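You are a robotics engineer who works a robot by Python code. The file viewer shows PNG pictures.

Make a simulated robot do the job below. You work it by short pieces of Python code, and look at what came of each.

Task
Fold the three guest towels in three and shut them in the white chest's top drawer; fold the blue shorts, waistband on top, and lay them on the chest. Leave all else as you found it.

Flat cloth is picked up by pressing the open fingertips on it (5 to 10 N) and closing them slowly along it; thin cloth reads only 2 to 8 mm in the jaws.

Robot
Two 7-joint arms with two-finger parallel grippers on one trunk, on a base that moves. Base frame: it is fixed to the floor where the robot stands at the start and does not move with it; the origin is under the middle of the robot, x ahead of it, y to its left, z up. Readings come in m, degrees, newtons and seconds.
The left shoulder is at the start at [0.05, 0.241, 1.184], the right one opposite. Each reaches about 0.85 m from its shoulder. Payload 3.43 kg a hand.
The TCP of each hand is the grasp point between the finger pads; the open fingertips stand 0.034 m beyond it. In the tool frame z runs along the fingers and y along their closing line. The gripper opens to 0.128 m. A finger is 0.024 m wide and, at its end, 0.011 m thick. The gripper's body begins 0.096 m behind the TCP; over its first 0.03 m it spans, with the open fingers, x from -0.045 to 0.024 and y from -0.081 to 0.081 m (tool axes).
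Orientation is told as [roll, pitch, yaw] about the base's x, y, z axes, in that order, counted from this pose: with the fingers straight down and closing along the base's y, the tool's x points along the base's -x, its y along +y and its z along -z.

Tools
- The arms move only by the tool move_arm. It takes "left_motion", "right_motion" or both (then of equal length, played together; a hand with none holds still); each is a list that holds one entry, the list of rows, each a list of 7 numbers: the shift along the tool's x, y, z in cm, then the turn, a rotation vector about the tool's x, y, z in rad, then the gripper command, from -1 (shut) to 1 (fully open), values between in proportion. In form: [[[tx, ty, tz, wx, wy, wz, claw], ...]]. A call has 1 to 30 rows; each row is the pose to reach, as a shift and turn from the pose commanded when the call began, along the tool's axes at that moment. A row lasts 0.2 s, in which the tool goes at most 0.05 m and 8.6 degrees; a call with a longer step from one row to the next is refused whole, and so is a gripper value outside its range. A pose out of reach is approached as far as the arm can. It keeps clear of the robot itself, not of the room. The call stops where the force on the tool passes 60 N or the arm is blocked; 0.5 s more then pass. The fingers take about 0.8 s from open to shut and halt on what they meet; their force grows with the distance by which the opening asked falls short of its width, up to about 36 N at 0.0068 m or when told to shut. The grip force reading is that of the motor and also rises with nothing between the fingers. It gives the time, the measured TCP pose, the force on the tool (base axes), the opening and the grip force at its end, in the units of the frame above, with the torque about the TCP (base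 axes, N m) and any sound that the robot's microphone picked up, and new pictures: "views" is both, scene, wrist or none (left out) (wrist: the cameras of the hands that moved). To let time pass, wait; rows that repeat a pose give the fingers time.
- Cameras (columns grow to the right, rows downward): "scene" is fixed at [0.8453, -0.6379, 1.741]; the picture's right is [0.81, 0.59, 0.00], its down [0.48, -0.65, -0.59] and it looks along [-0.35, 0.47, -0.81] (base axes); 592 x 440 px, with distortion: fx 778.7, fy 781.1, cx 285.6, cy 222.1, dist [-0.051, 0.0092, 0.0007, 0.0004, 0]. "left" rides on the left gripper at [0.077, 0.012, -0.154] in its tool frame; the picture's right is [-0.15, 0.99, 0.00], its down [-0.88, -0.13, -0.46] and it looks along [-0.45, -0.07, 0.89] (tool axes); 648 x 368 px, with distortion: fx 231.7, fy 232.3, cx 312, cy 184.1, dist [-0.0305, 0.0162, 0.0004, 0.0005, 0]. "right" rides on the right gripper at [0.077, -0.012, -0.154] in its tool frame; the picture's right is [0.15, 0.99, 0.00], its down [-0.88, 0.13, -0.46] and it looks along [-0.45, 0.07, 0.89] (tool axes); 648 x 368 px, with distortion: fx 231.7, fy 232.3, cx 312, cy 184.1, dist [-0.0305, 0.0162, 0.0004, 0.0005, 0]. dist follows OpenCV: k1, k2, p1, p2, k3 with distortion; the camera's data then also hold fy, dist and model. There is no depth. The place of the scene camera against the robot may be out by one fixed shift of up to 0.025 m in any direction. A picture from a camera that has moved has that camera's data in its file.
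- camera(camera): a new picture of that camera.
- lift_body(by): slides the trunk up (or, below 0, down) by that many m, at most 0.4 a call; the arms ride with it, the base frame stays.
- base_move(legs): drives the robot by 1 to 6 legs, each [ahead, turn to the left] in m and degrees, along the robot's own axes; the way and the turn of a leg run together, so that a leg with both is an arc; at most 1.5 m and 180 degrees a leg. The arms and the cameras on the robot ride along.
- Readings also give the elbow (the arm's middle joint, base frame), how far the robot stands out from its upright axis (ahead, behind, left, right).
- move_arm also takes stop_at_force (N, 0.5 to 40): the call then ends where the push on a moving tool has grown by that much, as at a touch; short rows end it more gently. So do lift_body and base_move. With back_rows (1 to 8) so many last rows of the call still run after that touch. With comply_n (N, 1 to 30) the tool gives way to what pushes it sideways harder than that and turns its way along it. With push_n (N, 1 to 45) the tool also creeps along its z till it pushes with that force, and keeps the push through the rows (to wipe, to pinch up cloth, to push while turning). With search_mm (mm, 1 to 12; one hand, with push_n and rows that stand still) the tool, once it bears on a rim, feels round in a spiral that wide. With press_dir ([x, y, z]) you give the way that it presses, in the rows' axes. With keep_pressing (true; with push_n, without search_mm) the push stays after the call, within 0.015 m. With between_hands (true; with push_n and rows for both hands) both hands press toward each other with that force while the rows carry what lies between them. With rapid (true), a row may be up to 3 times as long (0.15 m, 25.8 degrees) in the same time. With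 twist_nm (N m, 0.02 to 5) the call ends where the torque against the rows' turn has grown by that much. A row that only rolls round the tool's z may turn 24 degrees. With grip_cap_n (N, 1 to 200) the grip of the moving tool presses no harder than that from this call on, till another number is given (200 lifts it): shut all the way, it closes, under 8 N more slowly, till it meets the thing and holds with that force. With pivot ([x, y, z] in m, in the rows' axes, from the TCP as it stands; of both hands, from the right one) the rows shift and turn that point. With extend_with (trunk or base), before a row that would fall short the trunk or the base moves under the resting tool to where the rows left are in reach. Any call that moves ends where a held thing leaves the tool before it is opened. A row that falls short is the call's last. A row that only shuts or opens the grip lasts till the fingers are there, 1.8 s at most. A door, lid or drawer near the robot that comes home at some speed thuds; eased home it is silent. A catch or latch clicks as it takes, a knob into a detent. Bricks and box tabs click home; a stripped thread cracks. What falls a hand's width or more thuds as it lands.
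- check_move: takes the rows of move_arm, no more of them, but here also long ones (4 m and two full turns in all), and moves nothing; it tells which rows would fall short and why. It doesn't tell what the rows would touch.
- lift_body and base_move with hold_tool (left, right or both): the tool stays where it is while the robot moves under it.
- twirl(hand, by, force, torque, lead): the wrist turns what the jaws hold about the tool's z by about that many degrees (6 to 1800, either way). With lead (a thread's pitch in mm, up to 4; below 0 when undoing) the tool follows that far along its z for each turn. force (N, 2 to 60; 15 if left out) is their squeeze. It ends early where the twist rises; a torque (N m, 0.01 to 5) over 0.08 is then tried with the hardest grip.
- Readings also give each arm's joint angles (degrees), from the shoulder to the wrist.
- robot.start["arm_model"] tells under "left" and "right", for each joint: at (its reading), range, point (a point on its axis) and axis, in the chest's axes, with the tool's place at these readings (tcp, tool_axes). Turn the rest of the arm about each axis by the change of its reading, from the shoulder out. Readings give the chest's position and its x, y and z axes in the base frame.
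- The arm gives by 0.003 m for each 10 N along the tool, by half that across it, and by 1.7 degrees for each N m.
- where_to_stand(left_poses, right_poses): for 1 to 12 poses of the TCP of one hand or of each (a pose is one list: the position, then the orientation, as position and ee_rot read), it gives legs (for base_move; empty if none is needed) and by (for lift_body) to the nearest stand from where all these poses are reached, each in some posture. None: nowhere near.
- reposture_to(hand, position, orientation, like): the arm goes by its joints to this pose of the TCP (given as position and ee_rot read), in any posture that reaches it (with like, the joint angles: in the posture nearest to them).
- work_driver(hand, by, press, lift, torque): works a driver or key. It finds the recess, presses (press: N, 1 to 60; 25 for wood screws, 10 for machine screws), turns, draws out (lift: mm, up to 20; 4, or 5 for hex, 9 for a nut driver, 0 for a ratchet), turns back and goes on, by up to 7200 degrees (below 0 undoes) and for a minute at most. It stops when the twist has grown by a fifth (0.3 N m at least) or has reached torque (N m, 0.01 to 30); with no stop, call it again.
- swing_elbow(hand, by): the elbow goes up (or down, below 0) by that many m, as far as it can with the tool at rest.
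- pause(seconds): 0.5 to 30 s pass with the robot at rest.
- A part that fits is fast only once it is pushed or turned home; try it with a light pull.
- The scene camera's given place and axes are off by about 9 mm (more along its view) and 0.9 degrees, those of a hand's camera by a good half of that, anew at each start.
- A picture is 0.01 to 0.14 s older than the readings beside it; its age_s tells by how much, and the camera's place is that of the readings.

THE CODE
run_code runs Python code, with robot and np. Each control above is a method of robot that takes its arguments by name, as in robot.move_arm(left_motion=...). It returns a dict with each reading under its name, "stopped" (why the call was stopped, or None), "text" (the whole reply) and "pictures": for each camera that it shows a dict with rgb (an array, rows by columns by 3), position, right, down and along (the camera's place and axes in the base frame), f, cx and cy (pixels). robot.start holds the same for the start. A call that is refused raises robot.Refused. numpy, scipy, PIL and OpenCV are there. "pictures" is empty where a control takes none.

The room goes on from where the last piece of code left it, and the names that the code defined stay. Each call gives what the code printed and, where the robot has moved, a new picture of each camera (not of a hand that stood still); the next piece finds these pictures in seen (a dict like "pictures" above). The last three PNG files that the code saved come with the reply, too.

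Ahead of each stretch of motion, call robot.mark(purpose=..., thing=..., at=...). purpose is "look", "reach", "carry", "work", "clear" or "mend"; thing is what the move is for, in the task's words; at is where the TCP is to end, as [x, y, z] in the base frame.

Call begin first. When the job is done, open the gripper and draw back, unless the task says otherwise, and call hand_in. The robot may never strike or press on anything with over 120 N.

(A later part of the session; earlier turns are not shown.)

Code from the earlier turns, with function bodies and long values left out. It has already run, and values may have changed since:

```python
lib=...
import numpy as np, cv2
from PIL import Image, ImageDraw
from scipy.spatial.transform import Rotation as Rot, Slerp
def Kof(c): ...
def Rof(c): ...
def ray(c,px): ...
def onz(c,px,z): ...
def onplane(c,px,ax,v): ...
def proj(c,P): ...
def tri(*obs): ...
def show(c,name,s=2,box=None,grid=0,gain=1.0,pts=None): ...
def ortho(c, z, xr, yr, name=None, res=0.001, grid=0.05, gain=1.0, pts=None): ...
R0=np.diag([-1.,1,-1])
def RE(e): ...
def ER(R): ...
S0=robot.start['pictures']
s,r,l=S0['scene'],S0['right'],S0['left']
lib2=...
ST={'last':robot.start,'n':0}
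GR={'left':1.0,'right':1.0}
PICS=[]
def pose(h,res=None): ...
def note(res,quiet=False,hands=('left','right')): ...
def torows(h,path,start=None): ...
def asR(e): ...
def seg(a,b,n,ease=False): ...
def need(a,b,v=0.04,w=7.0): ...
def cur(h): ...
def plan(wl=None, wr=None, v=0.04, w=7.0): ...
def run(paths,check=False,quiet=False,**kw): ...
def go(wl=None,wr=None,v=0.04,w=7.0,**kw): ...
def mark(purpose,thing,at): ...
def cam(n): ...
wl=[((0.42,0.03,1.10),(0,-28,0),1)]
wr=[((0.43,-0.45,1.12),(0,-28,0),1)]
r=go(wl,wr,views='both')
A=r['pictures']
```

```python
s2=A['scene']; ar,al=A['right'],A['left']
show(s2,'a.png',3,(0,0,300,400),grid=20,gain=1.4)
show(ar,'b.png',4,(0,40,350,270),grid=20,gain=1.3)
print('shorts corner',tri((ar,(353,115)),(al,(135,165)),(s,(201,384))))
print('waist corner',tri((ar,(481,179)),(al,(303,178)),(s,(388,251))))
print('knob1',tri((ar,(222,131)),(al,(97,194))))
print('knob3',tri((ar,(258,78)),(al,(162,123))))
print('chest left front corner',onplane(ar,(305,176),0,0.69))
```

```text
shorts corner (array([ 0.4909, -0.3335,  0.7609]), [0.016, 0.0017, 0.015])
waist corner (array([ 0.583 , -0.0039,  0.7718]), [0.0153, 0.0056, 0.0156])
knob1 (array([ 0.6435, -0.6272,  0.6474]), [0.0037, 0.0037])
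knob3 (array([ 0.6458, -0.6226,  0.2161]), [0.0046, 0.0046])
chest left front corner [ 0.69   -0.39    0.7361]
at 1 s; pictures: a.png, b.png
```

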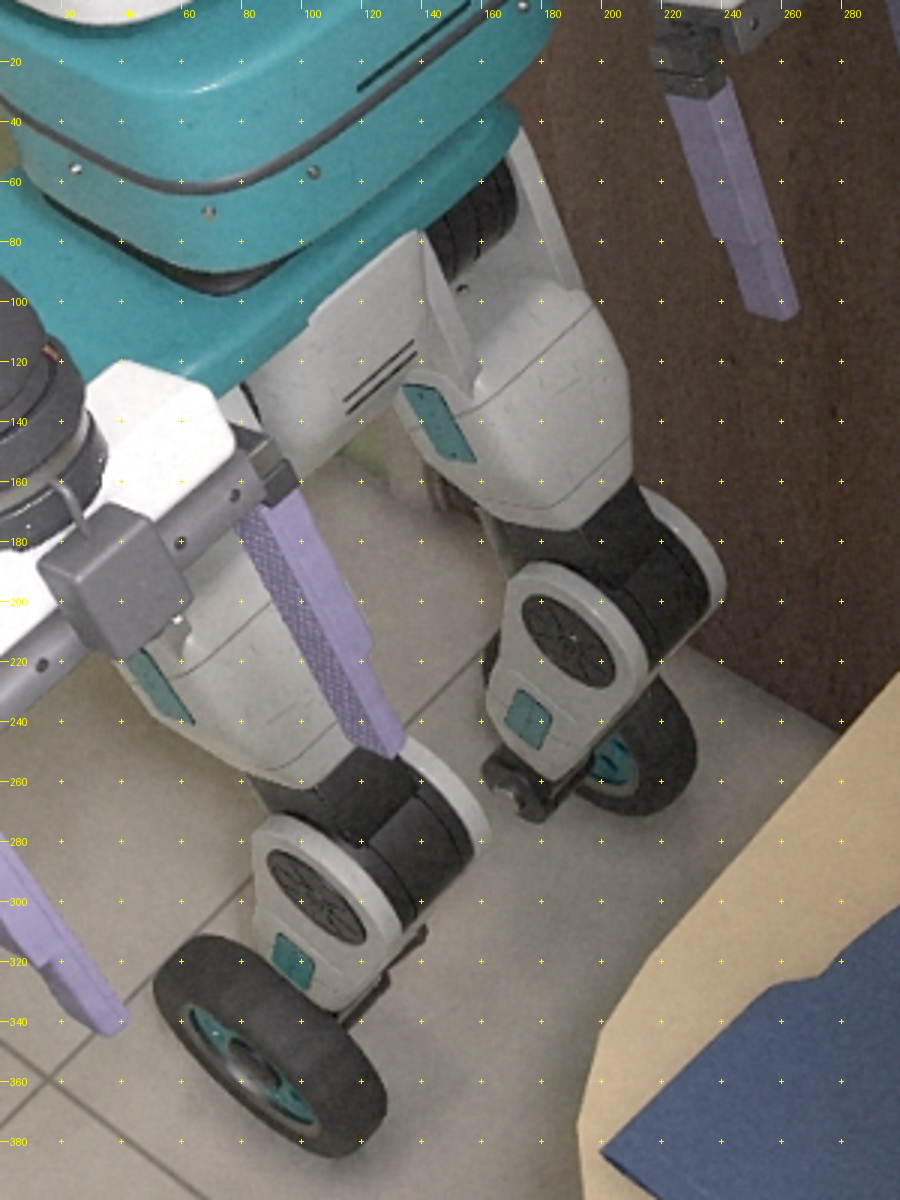

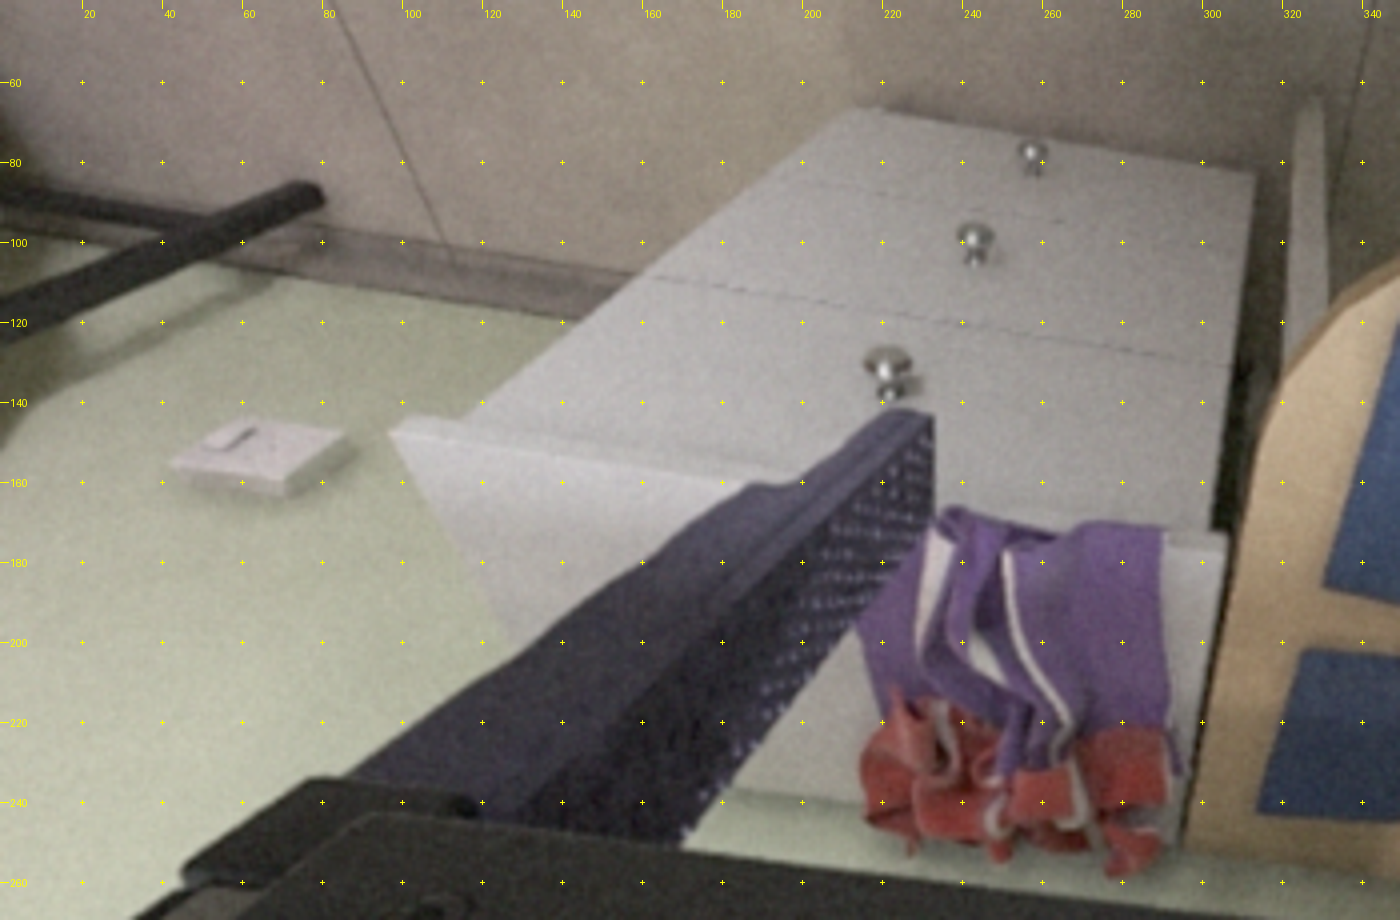

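```python
print('wheel hub',onplane(s2,(82,354),0,0.0), 'wheel front',onz(s2,(128,365),0.09))
def mirror(c,pr,pl):
    o,d=ray(c,pr); o2,d2=ray(c,pl); M=np.array([1,-1,1.]); o2=o2*M; d2=d2*M
    Aa=np.eye(3)-np.outer(d,d); B=np.eye(3)-np.outer(d2,d2); P=np.linalg.solve(Aa+B,Aa@o+B@o2); return P,np.linalg.norm(np.cross(P-o,d))
print('knee front outer/inner',mirror(s2,(133,305),(241,192)),mirror(s2,(162,275),(215,222)))
print('trunk screws',mirror(s2,(104,57),(174,1)))
print('hip',mirror(s2,(80,128),(139,76)))
lib3=r'''
AM=robot.start['arm_model']
def fk(h,q):
    m=AM[h]; T=np.eye(4); pts=[]
    for i in range(7):
        a=np.array(m['axis'][i]); p=np.array(m['point'][i]); pts.append((T@np.r_[p,1])[:3])
        R=Rot.from_rotvec(a/np.linalg.norm(a)*np.radians(q[i]-m['at'][i])).as_matrix()
        Ti=np.eye(4); Ti[:3,:3]=R; Ti[:3,3]=p-R@p; T=T@Ti
    return (T@np.r_[m['tcp'],1])[:3],T[:3,:3]@np.array(m['tool_axes']).T,np.array(pts)
def chest(res=None):
    res=res or ST['last']; return np.array(res['chest position']),np.array(res['chest axes']).T
def fkw(h,q,ch=None):
    c,C=ch or chest(); p,R,pts=fk(h,q); return c+C@p,C@R,c+pts@C.T
from scipy.optimize import least_squares
def ik(h,p,R,q0,ch=None,elbow=None,we=0.05,wq=0.002):
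    R=asR(R); rg=np.array(AM[h]['range']); q0=np.clip(np.array(q0,float),rg[:,0]+2.1,rg[:,1]-2.1)
    def f(q):
        P,Q,pts=fkw(h,q,ch); e=[*(P-p),*(0.3*Rot.from_matrix(Q.T@R).as_rotvec()),*(wq*np.radians(q-q0))]
        if elbow is not None: e+=list(we*(pts[3]-elbow))
        return e
    o=least_squares(f,q0,bounds=(rg[:,0]+2,rg[:,1]-2),x_scale=30)
    P,Q,pts=fkw(h,o.x,ch); return o.x,float(np.linalg.norm(o.fun[:6])),pts
def joints(h): return np.array(ST['last'][h+'_joint angles'])
'''
open('lib3.py','w').write(lib3); exec(lib3)
for h in ('left','right'):
    p,R,pts=fkw(h,joints(h)); print(p,ER(R),'\n',pts)
```

```text
wheel hub [ 0.     -0.2688  0.1325] wheel front [ 0.0841 -0.2155  0.09  ]
knee front outer/inner (array([ 0.1244, -0.1798,  0.3596]), np.float64(0.0008682968854294359)) (array([ 0.1216, -0.0867,  0.3488]), np.float64(0.001462675916076869))
trunk screws (array([ 0.0978, -0.0809,  0.9388]), np.float64(0.00040145315860957374))
hip (array([-0.0241, -0.0805,  0.706 ]), np.float64(0.0017692207030351398))
[0.3687 0.0393 1.0195] [  0.0995 -15.9823   0.0633] 
 [[0.0499 0.1764 1.184 ]
 [0.0499 0.2408 1.184 ]
 [0.1129 0.2628 1.2488]
 [0.2697 0.2972 1.3961]
 [0.292  0.2111 1.3548]
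 [0.3037 0.0388 1.2463]
 [0.3189 0.0389 1.1935]]
[ 0.4117 -0.3975  1.064 ] [ -0.0307 -15.8412   0.1699] 
 [[ 0.0499 -0.1771  1.1839]
 [ 0.0499 -0.2415  1.1838]
 [ 0.0533 -0.3304  1.2106]
 [ 0.0808 -0.5363  1.2767]
 [ 0.1725 -0.503   1.2859]
 [ 0.3472 -0.3977  1.291 ]
 [ 0.3622 -0.3976  1.2381]]
at 1 s; pictures: none, as the robot has not moved
```

```python
mark('reach','the blue shorts and the guest towels',(0.61,-0.16,1.02))
r=note(robot.base_move(legs=[[0.12,-62],[0.09,0]],stop_at_force=15) if False else robot.base_move(legs=[[0.12,-62],[0.09,0]]))
print(r['robot x, y, heading'],r['stands out'])
B={k:cam(k) for k in ('left','right')}
for k in ('left','right'): show(np.ascontiguousarray(B[k]['rgb'][::-1,::-1]),k+'.png',2,gain=1.3)
```

```text
t 5.6 stopped: None
  left [0.3502, -0.4445, 1.0194] [0.1, -15.9, -61.8] F [-1.3, -1.9, -2.3] w 0.1279 gf 0.1 el [0.531, -0.235, 1.396]
  right [-0.0144, -0.689, 1.0634] [0.2, -16.0, -61.6] F [0.6, 1.1, 1.7] w 0.1279 gf 0.0 el [-0.294, -0.462, 1.276]
  > stops so far: 1
[0.1446, -0.137, -61.8] [0.43, 0.28, 0.37, 0.61]
at 6 s; pictures: scene, right, left, left.png, right.png
```

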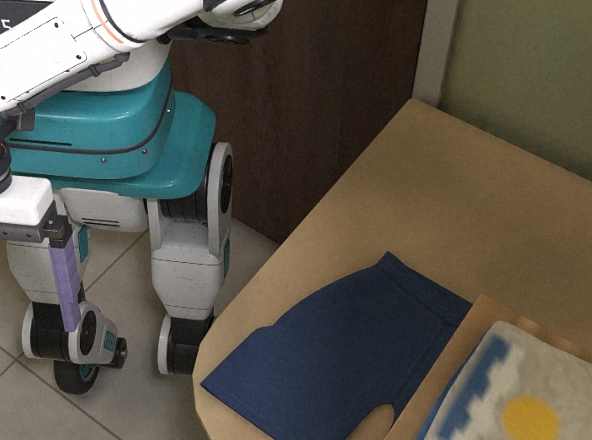

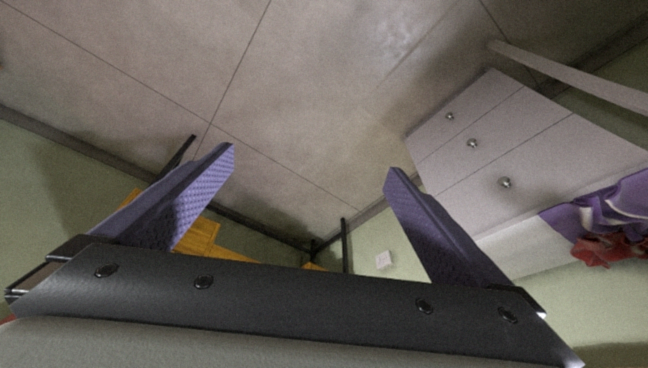

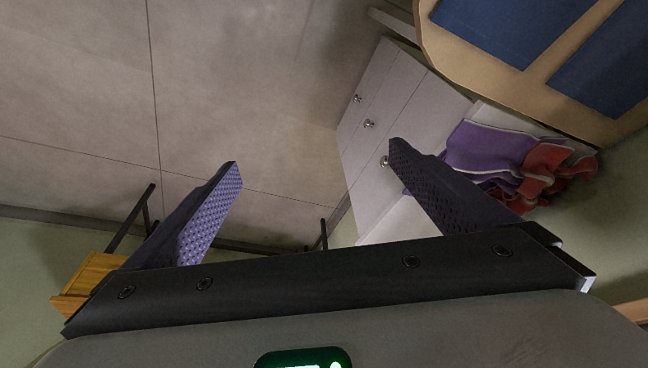

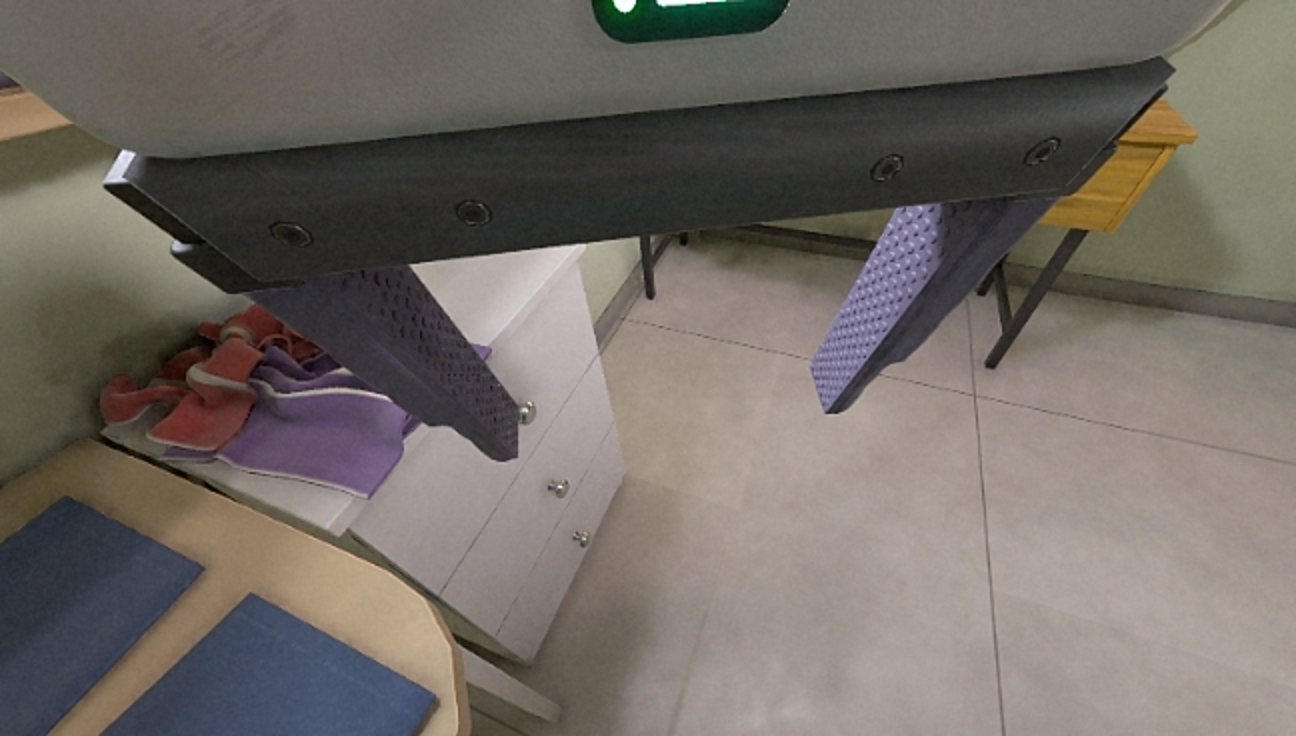

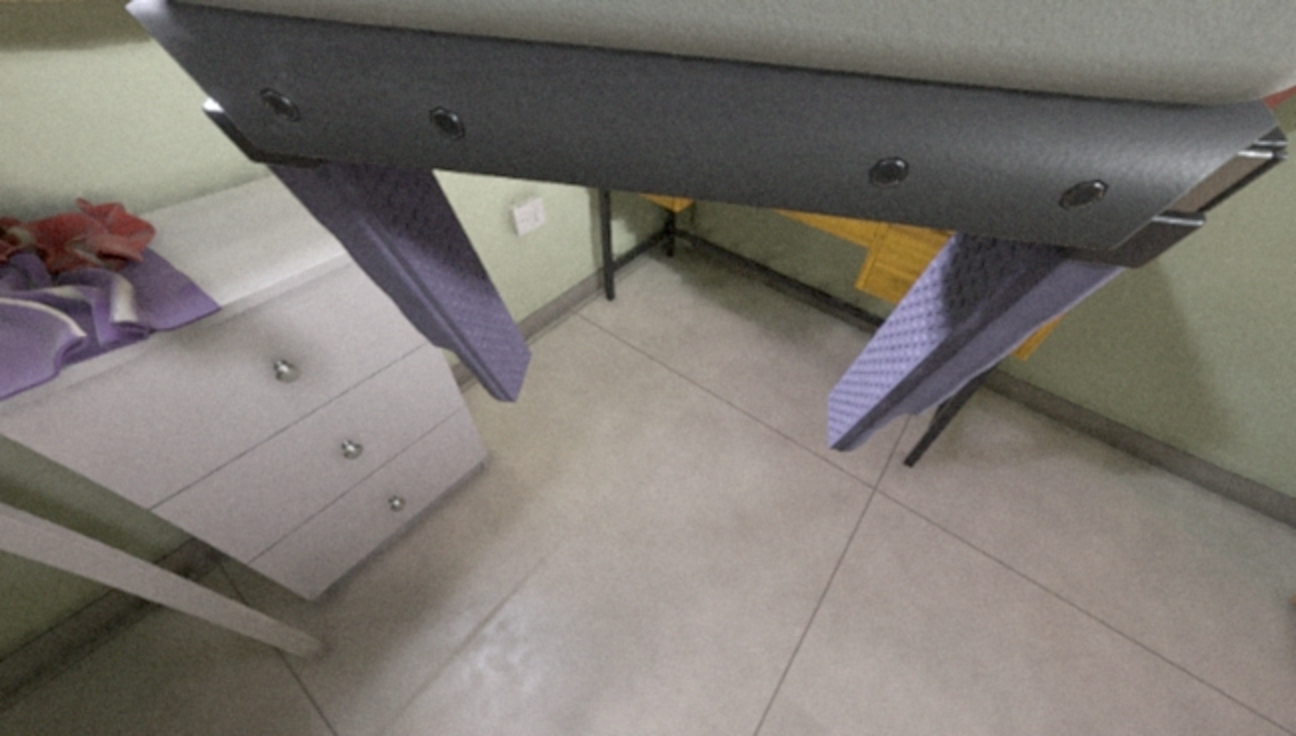

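```python
bl,br=B['left'],B['right']
show(bl,'a.png',6,(420,100,620,240),grid=10,gain=1.5)
show(br,'b.png',7,(520,150,648,290),grid=10,gain=1.5)
for px in [(612,307),(647,299),(647,323),(633,321)]: print(px,[onplane(bl,px,0,x) for x in (0.8,1.04)])
for px in [(0,297),(0,311),(0,324)]: print(px,[onplane(ar,px,0,x) for x in (0.8,1.04)])
print('knob1',tri((ar,(222,131)),(al,(97,194)),(br,(505,183)),(bl,(383,162))))
print('knob2',tri((ar,(243,99)),(br,(472,143)),(bl,(367,124))))
print('chest top corner L',tri((ar,(305,176)),(bl,(481,101))))
print('chest top corner R',tri((ar,(98,147)),(bl,(356,243))))
print('desk legs',onz(br,(344,218),0),onz(br,(193,135),0),onz(bl,(323,219),0),onz(bl,(153,184),0))
print('table leg',onz(br,(490,45),0),onz(bl,(369,10),0))
```

```text
(612, 307) [array([ 0.8   , -0.5091,  1.0454]), array([ 1.04  , -0.5929,  0.9967])]
(647, 299) [array([ 0.8   , -0.4759,  1.0458]), array([ 1.04  , -0.5436,  0.9974])]
(647, 323) [array([ 0.8   , -0.495 ,  1.0661]), array([ 1.04  , -0.572 ,  1.0276])]
(633, 321) [array([ 0.8   , -0.5038,  1.0623]), array([ 1.04  , -0.585 ,  1.0218])]
(0, 297) [array([ 0.8   , -0.9054,  1.046 ]), array([ 1.04  , -1.1408,  0.977 ])]
(0, 311) [array([ 0.8   , -0.8846,  1.0669]), array([ 1.04  , -1.1102,  1.0078])]
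(0, 324) [array([ 0.8   , -0.8666,  1.0849]), array([ 1.04  , -1.0835,  1.0344])]
knob1 (array([ 0.6438, -0.6288,  0.6511]), [0.0032, 0.0067, 0.0128, 0.0061])
knob2 (array([ 0.6433, -0.627 ,  0.4432]), [0.0032, 0.0081, 0.0066])
chest top corner L (array([ 0.6954, -0.3903,  0.725 ]), [0.0033, 0.0033])
chest top corner R (array([ 0.7403, -0.9809,  0.6681]), [0.0043, 0.0043])
desk legs [ 0.965  -1.6511  0.    ] [-0.2638 -1.6351  0.    ] [ 0.9237 -1.6458  0.    ] [-0.2849 -1.6418  0.    ]
table leg [ 0.6598 -0.3438  0.    ] [ 0.6033 -0.3489  0.    ]
at 6 s; pictures: a.png, b.png
```

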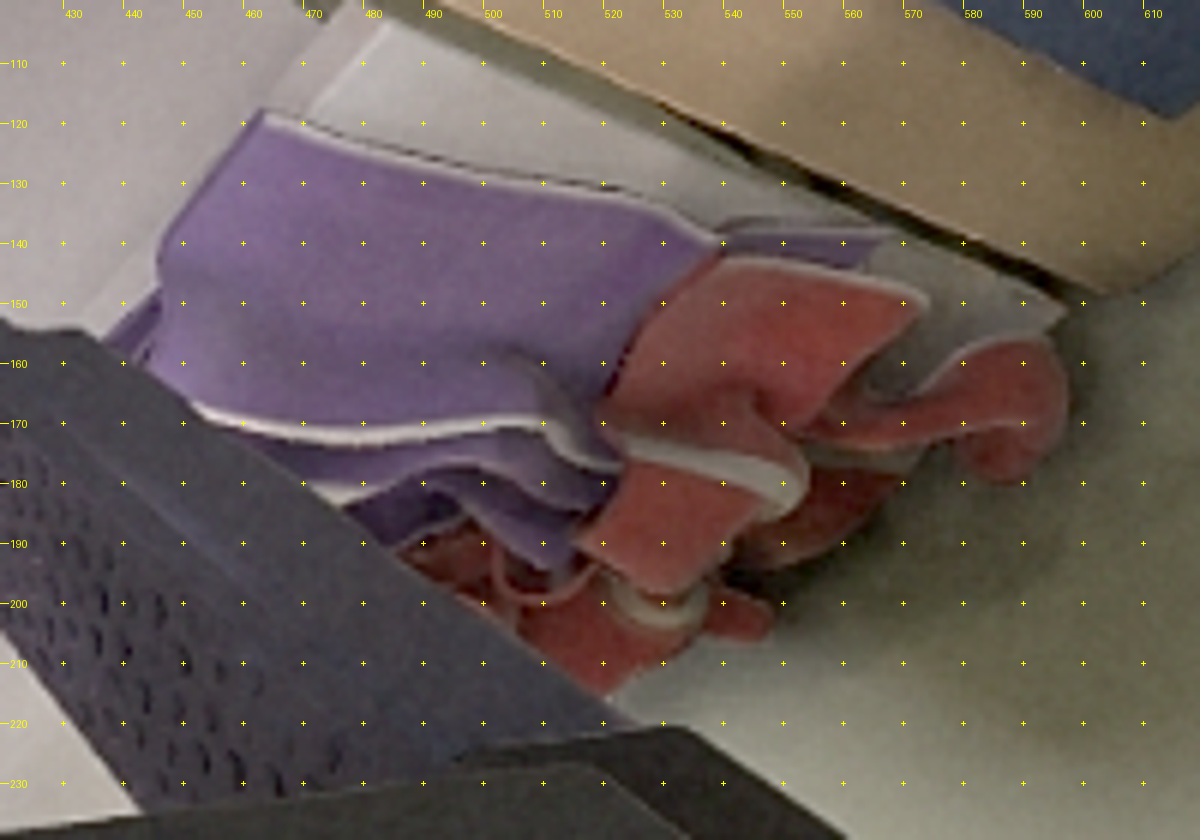

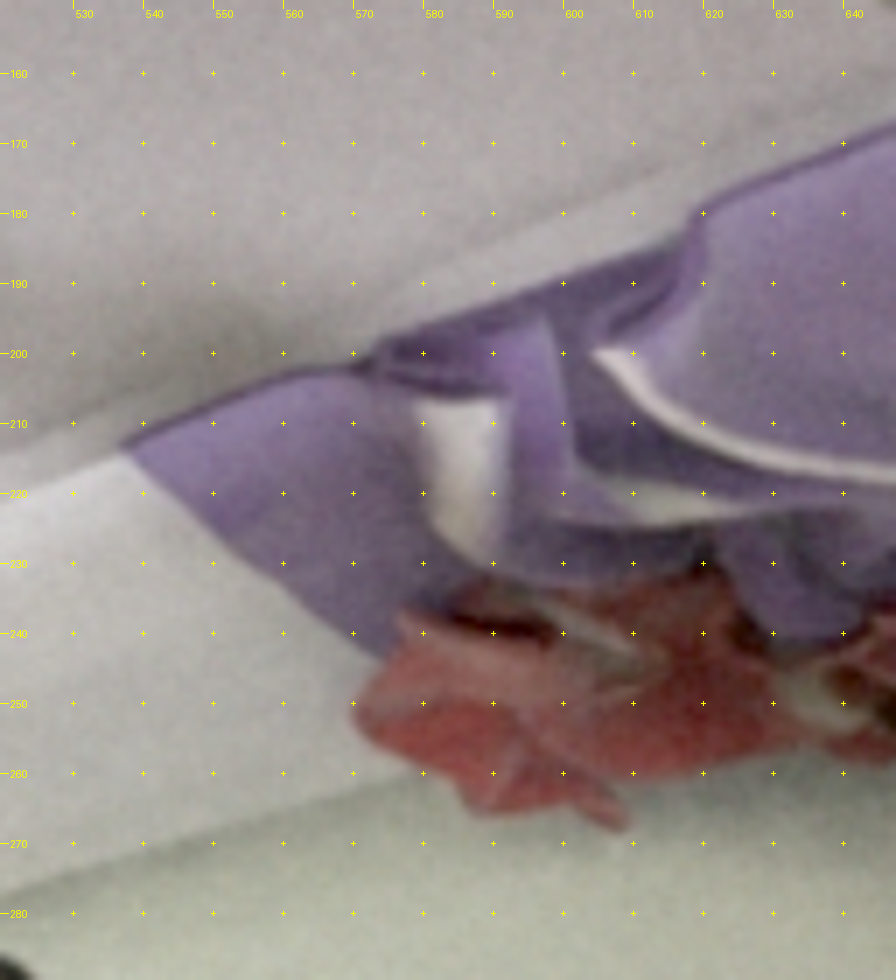

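```python
show(bl,'a.png',10,(570,270,648,368),grid=10,gain=1.5)
show(ar,'b.png',10,(0,270,70,350),grid=10,gain=1.3)
show(br,'c.png',8,(540,280,648,368),grid=10,gain=1.5)
```

```text
at 6 s; pictures: a.png, b.png, c.png
```

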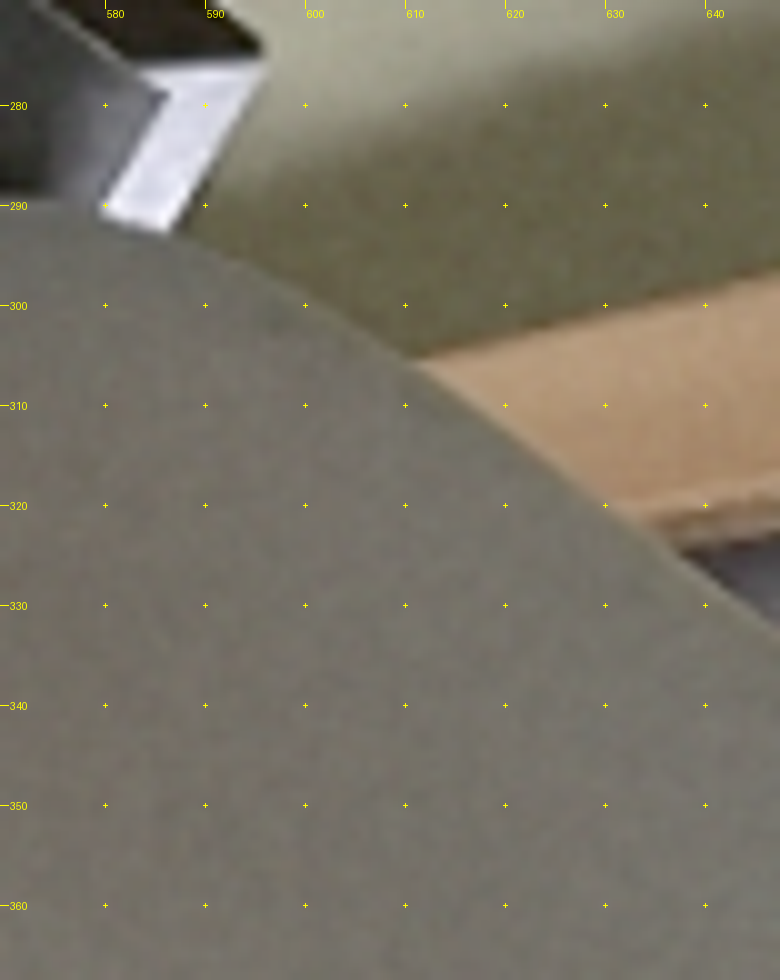

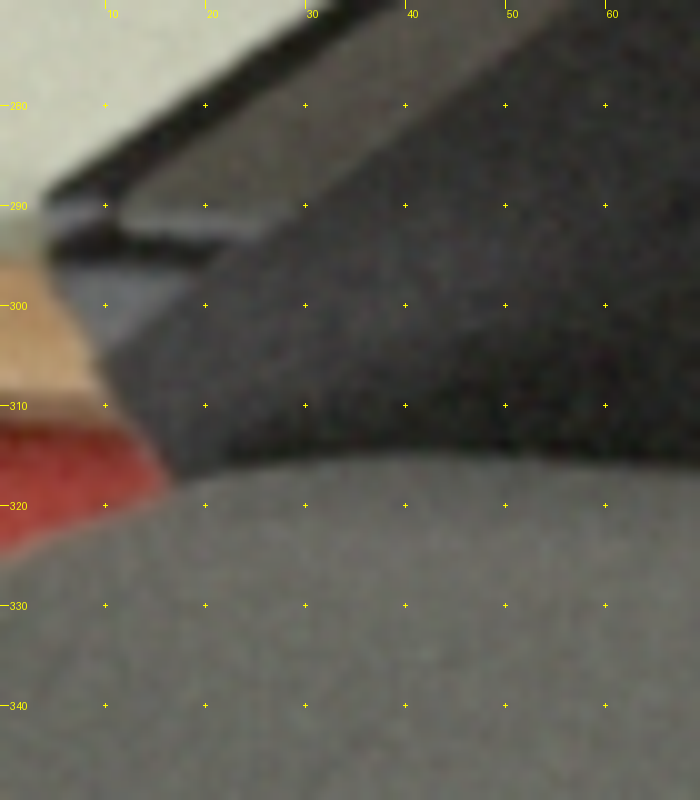

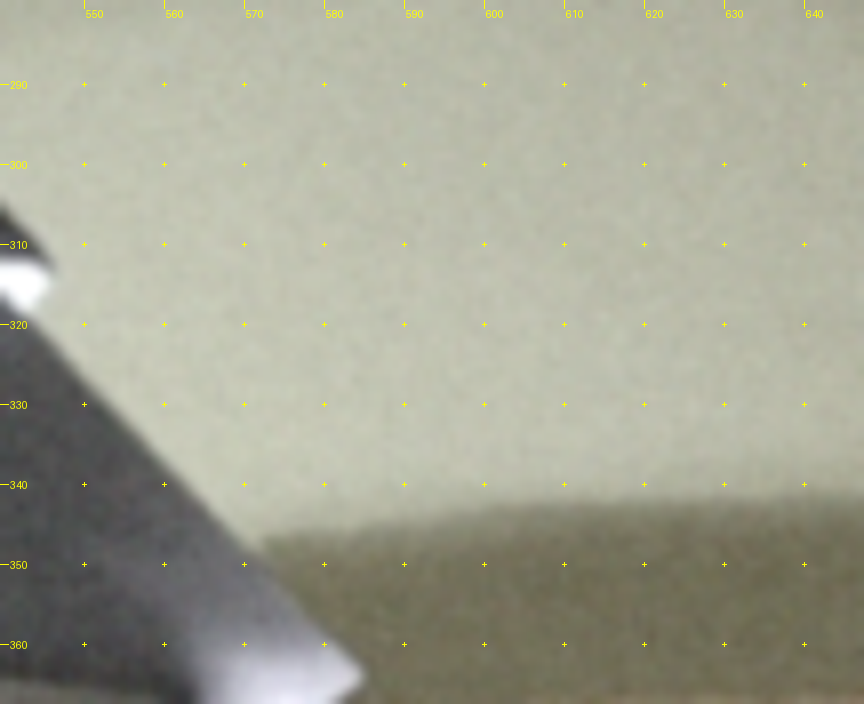

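```python
r=note(robot.base_move(legs=[[0.12,61.8]]))
print(r['robot x, y, heading'],r['stands out'],r['chest position'],r['chest axes'])
C={k:cam(k) for k in ('left','right')}; C['scene']=r['pictures']['scene']
for k in ('left','right'): show(np.ascontiguousarray(C[k]['rgb'][::-1,::-1]),k+'.png',2,gain=1.3)
```

```text
t 8.8 stopped: None
  left [0.608, -0.1559, 1.0195] [0.1, -16.0, 0.1] F [0.2, -2.5, -1.6] w 0.1279 gf 0.0 el [0.509, 0.102, 1.396]
  right [0.6521, -0.5932, 1.0635] [0.1, -16.0, 0.3] F [-1.6, 1.4, 0.7] w 0.1279 gf 0.1 el [0.321, -0.733, 1.275]
  > stops so far: 1
[0.2401, -0.1974, -0.0] [0.43, 0.28, 0.37, 0.61] [0.2395, -0.1968, 1.184] [[1.0, 0.0021, 0.0002], [-0.0021, 1.0, 0.0], [-0.0002, 0.0, 1.0]]
at 9 s; pictures: scene, right, left, left.png, right.png
```

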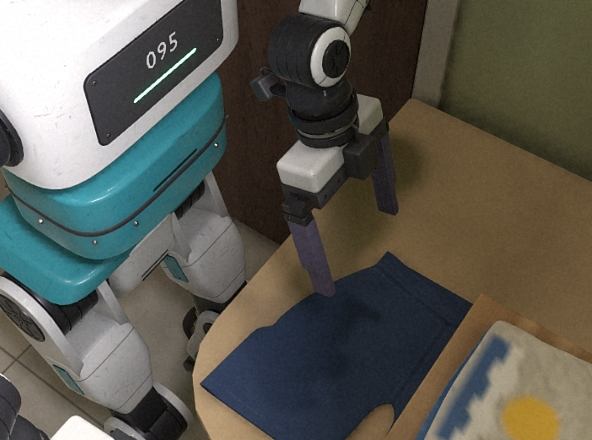

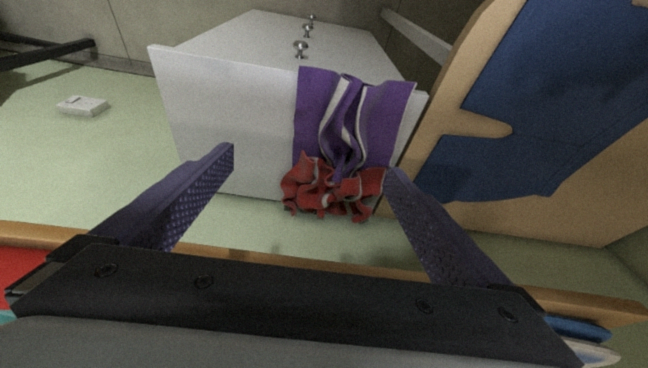

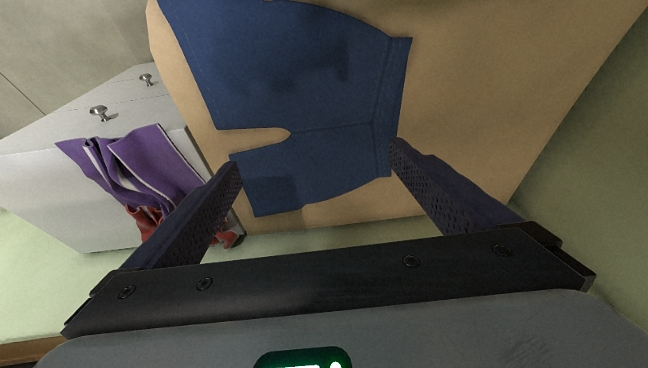

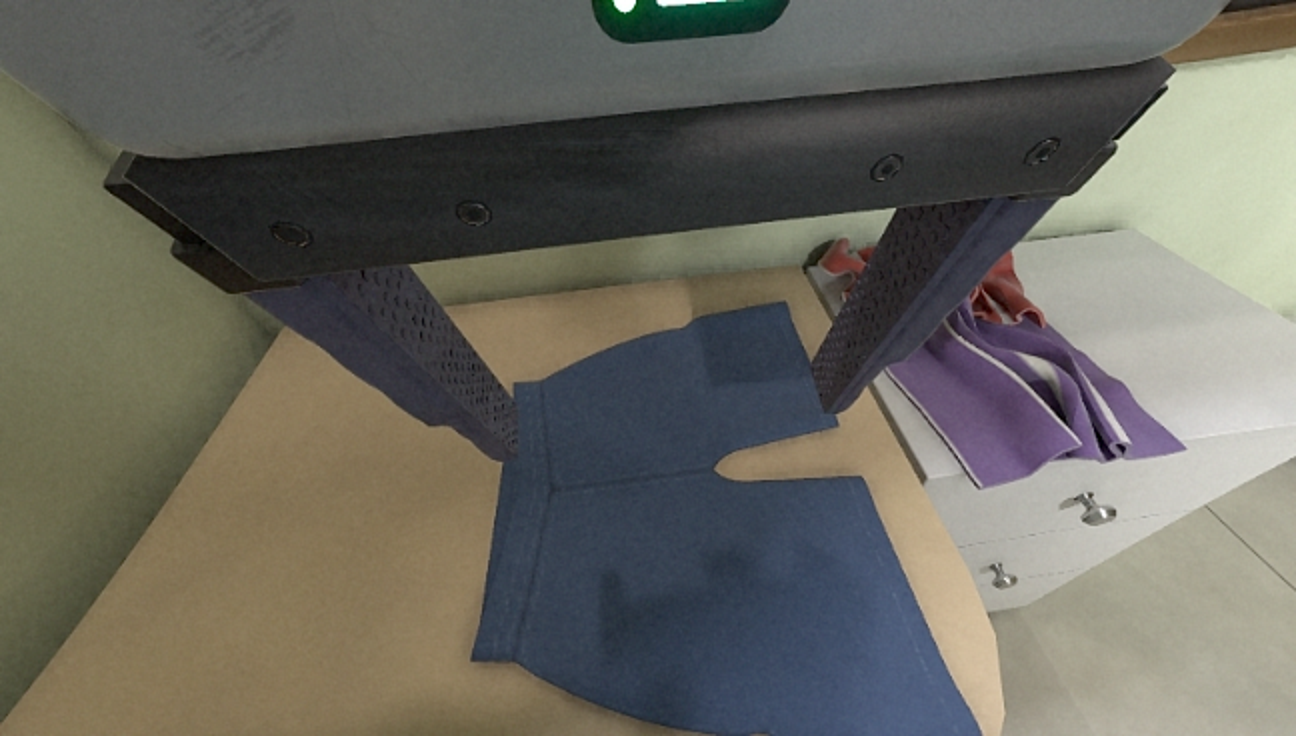

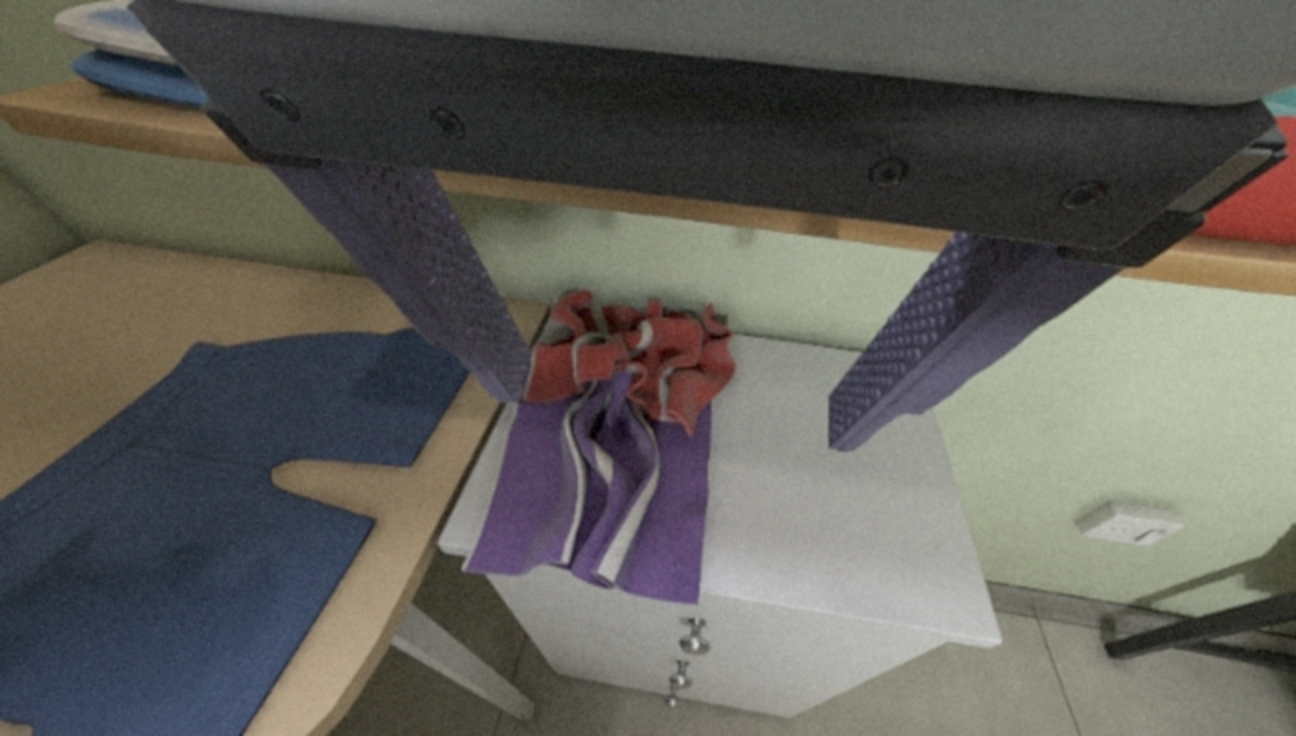

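```python
cl,cr=C['left'],C['right']
def rot180(c):
    d=dict(c); H,W=c['rgb'].shape[:2]; d['rgb']=np.ascontiguousarray(c['rgb'][::-1,::-1]); d['right']=-np.array(c['right']); d['down']=-np.array(c['down']); d['cx']=W-1-c['cx']; d['cy']=H-1-c['cy']
    k=np.array(c['dist'],float).copy(); k[2:4]*=-1; d['dist']=k; return d
def camavg(n,k=4):
    cs=[cam(n) for _ in range(k)]; c=dict(cs[-1]); c['rgb']=np.mean([x['rgb'] for x in cs],0).round().astype(np.uint8); return rot180(c) if n!='scene' else c
cl,cr=camavg('left'),camavg('right')
show(cr,'a.png',6,(210,130,390,320),grid=10,gain=1.4)
show(cl,'b.png',6,(400,105,610,260),grid=10,gain=1.3)
ortho(cl,0.75,(0.45,1.1),(-0.45,0.4),'c.png',res=0.0008,grid=0.05,gain=1.3);
```

```text
at 9 s; pictures: a.png, b.png, c.png
```

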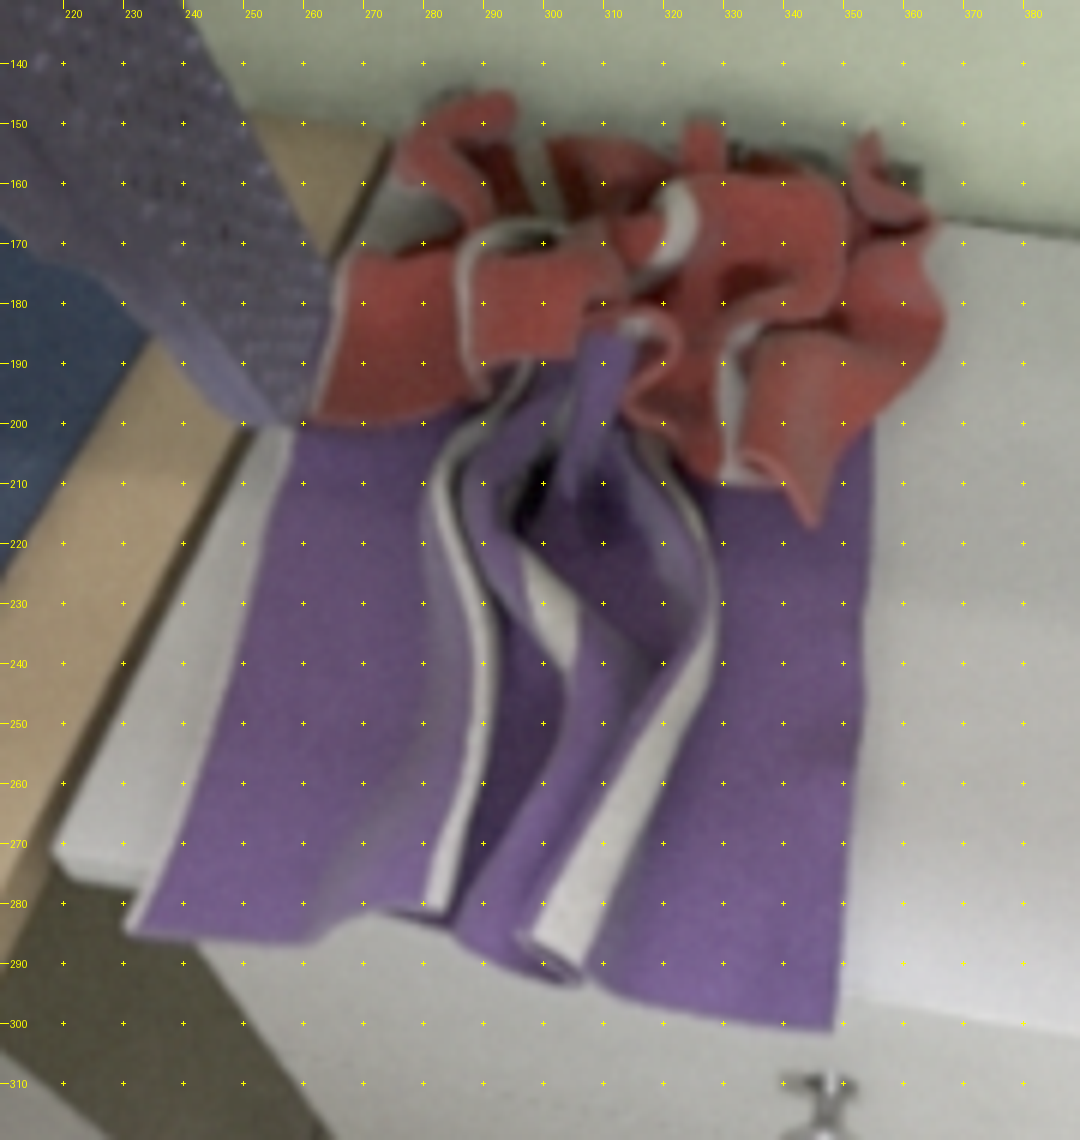

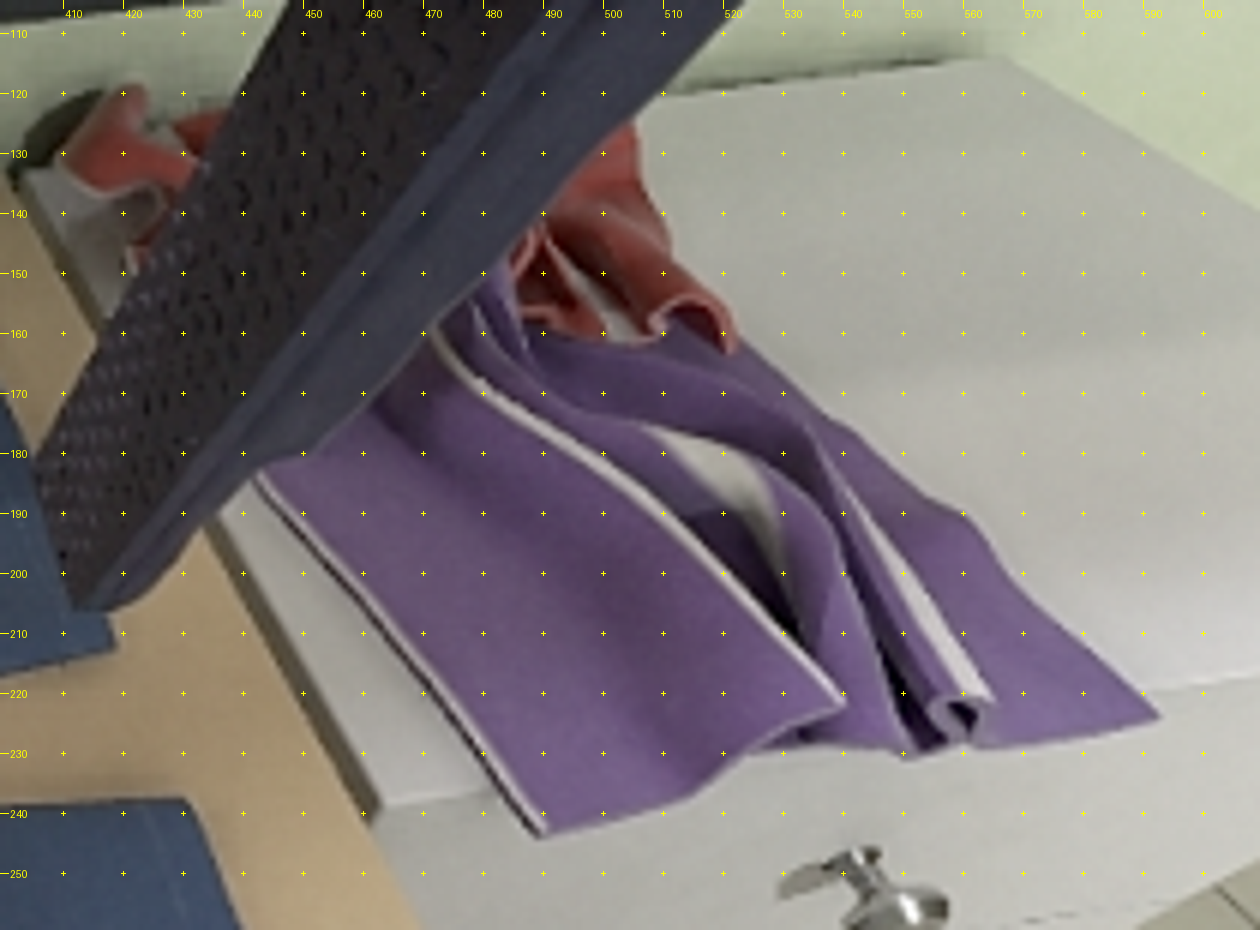

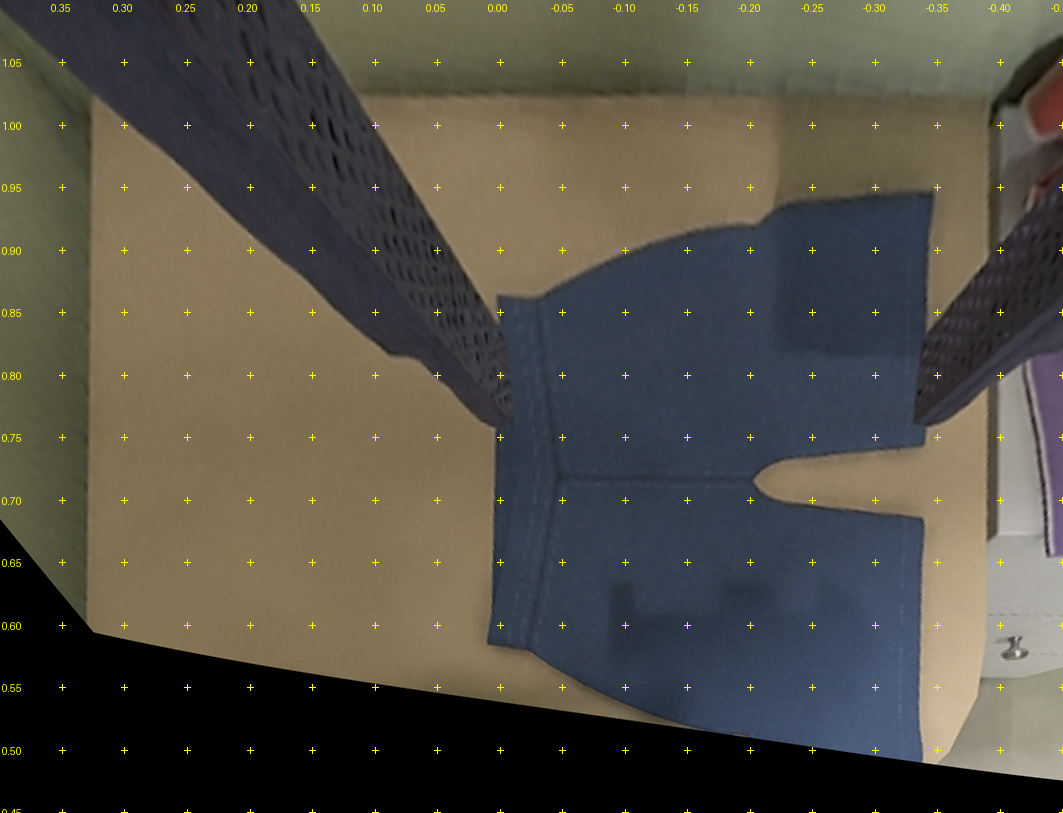

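```python
def sub(c,px,w=4):
    g=cv2.cvtColor(c['rgb'],cv2.COLOR_RGB2LAB).astype(np.float32)
    best=None
    x,y=int(px[0]),int(px[1]); pa=g[max(0,y-5):y+6,max(0,x-5):x+6].reshape(-1,3); pa=pa-pa.mean(0)
    v=np.linalg.svd(pa,full_matrices=False)[2][0]
    gg=cv2.GaussianBlur((g@v).astype(np.float32),(0,0),0.7)
    p=cv2.cornerSubPix(gg,np.array([[px]],np.float32),(w,w),(-1,-1),(3,40,0.01))[0,0]
    return (float(p[0]),float(p[1]))
VIEWS={'s0':(S0['scene'],'scene'),'r0':(S0['right'],'right'),'l0':(S0['left'],'left'),'ar':(ar,'right'),'al':(al,'left'),'bl':(bl,'left'),'br':(br,'right'),'cl':(C['left'],'left'),'cr':(C['right'],'right')}
OB=[('s0','P1',(201,384)),('s0','P2',(388,251)),('s0','P8',(412,98)),('r0','P1',(306,180)),('r0','P6',(293,260)),
('ar','P1',(353,115)),('ar','P2',(481,179)),('ar','P4',(314,243)),('ar','P5',(325,202)),('ar','P6',(331,186)),('ar','P11',(98,147)),('ar','P10',(305,176)),
('al','P1',(135,165)),('al','P2',(303,178)),('al','P3',(316,245)),('al','P8',(471,91)),
('bl','P1',(428,18)),('bl','P6',(522,70)),('bl','P5',(545,83)),('bl','P4',(613,119)),('bl','T1',(463,118)),('bl','P10',(483,104)),
('cl','P2',(411,37)),('cl','P3',(390,176)),('cl','P4',(254,216)),('cl','P5',(229,154)),('cl','P6',(216,129)),('cl','P9',(506,204)),('cl','T1',(158,123)),('cl','T2',(55,143)),('cl','P10',(184,128)),
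('cr','P6',(460,108)),('cr','P5',(442,135)),('cr','P3',(550,196)),('cr','P11',(147,47)),('cr','P9',(600,247)),('cr','T1',(417,82)),('cr','T2',(299,66)),('cr','P10',(429,96)),('br','T2',(537,213))]
def montage(OB,name):
    W=10; im=Image.new('RGB',(W*140,((len(OB)+W-1)//W)*150)); d=ImageDraw.Draw(im)
    for i,(v,n,p) in enumerate(OB):
        c=VIEWS[v][0]; x,y=int(round(p[0])),int(round(p[1]))
        pa=np.pad(c['rgb'],((10,10),(10,10),(0,0)))[y+2:y+19,x+2:x+19]
        pa=(255*(pa/255.)**0.7).astype(np.uint8)
        X,Y=(i%W)*140,(i//W)*150
        im.paste(Image.fromarray(pa).resize((136,136),Image.BICUBIC),(X,Y+12)); d.text((X,Y),f'{v} {n} {p[0]:.1f},{p[1]:.1f}')
        u=X+(p[0]-x+8.5)*8; w=Y+12+(p[1]-y+8.5)*8; d.ellipse([u-2,w-2,u+2,w+2],fill=(255,0,0))
    im.save(name)
OB2=[(v,n,sub(VIEWS[v][0],p)) for v,n,p in OB]
montage(OB2,'a.png')
```

```text
at 9 s; pictures: a.png
```

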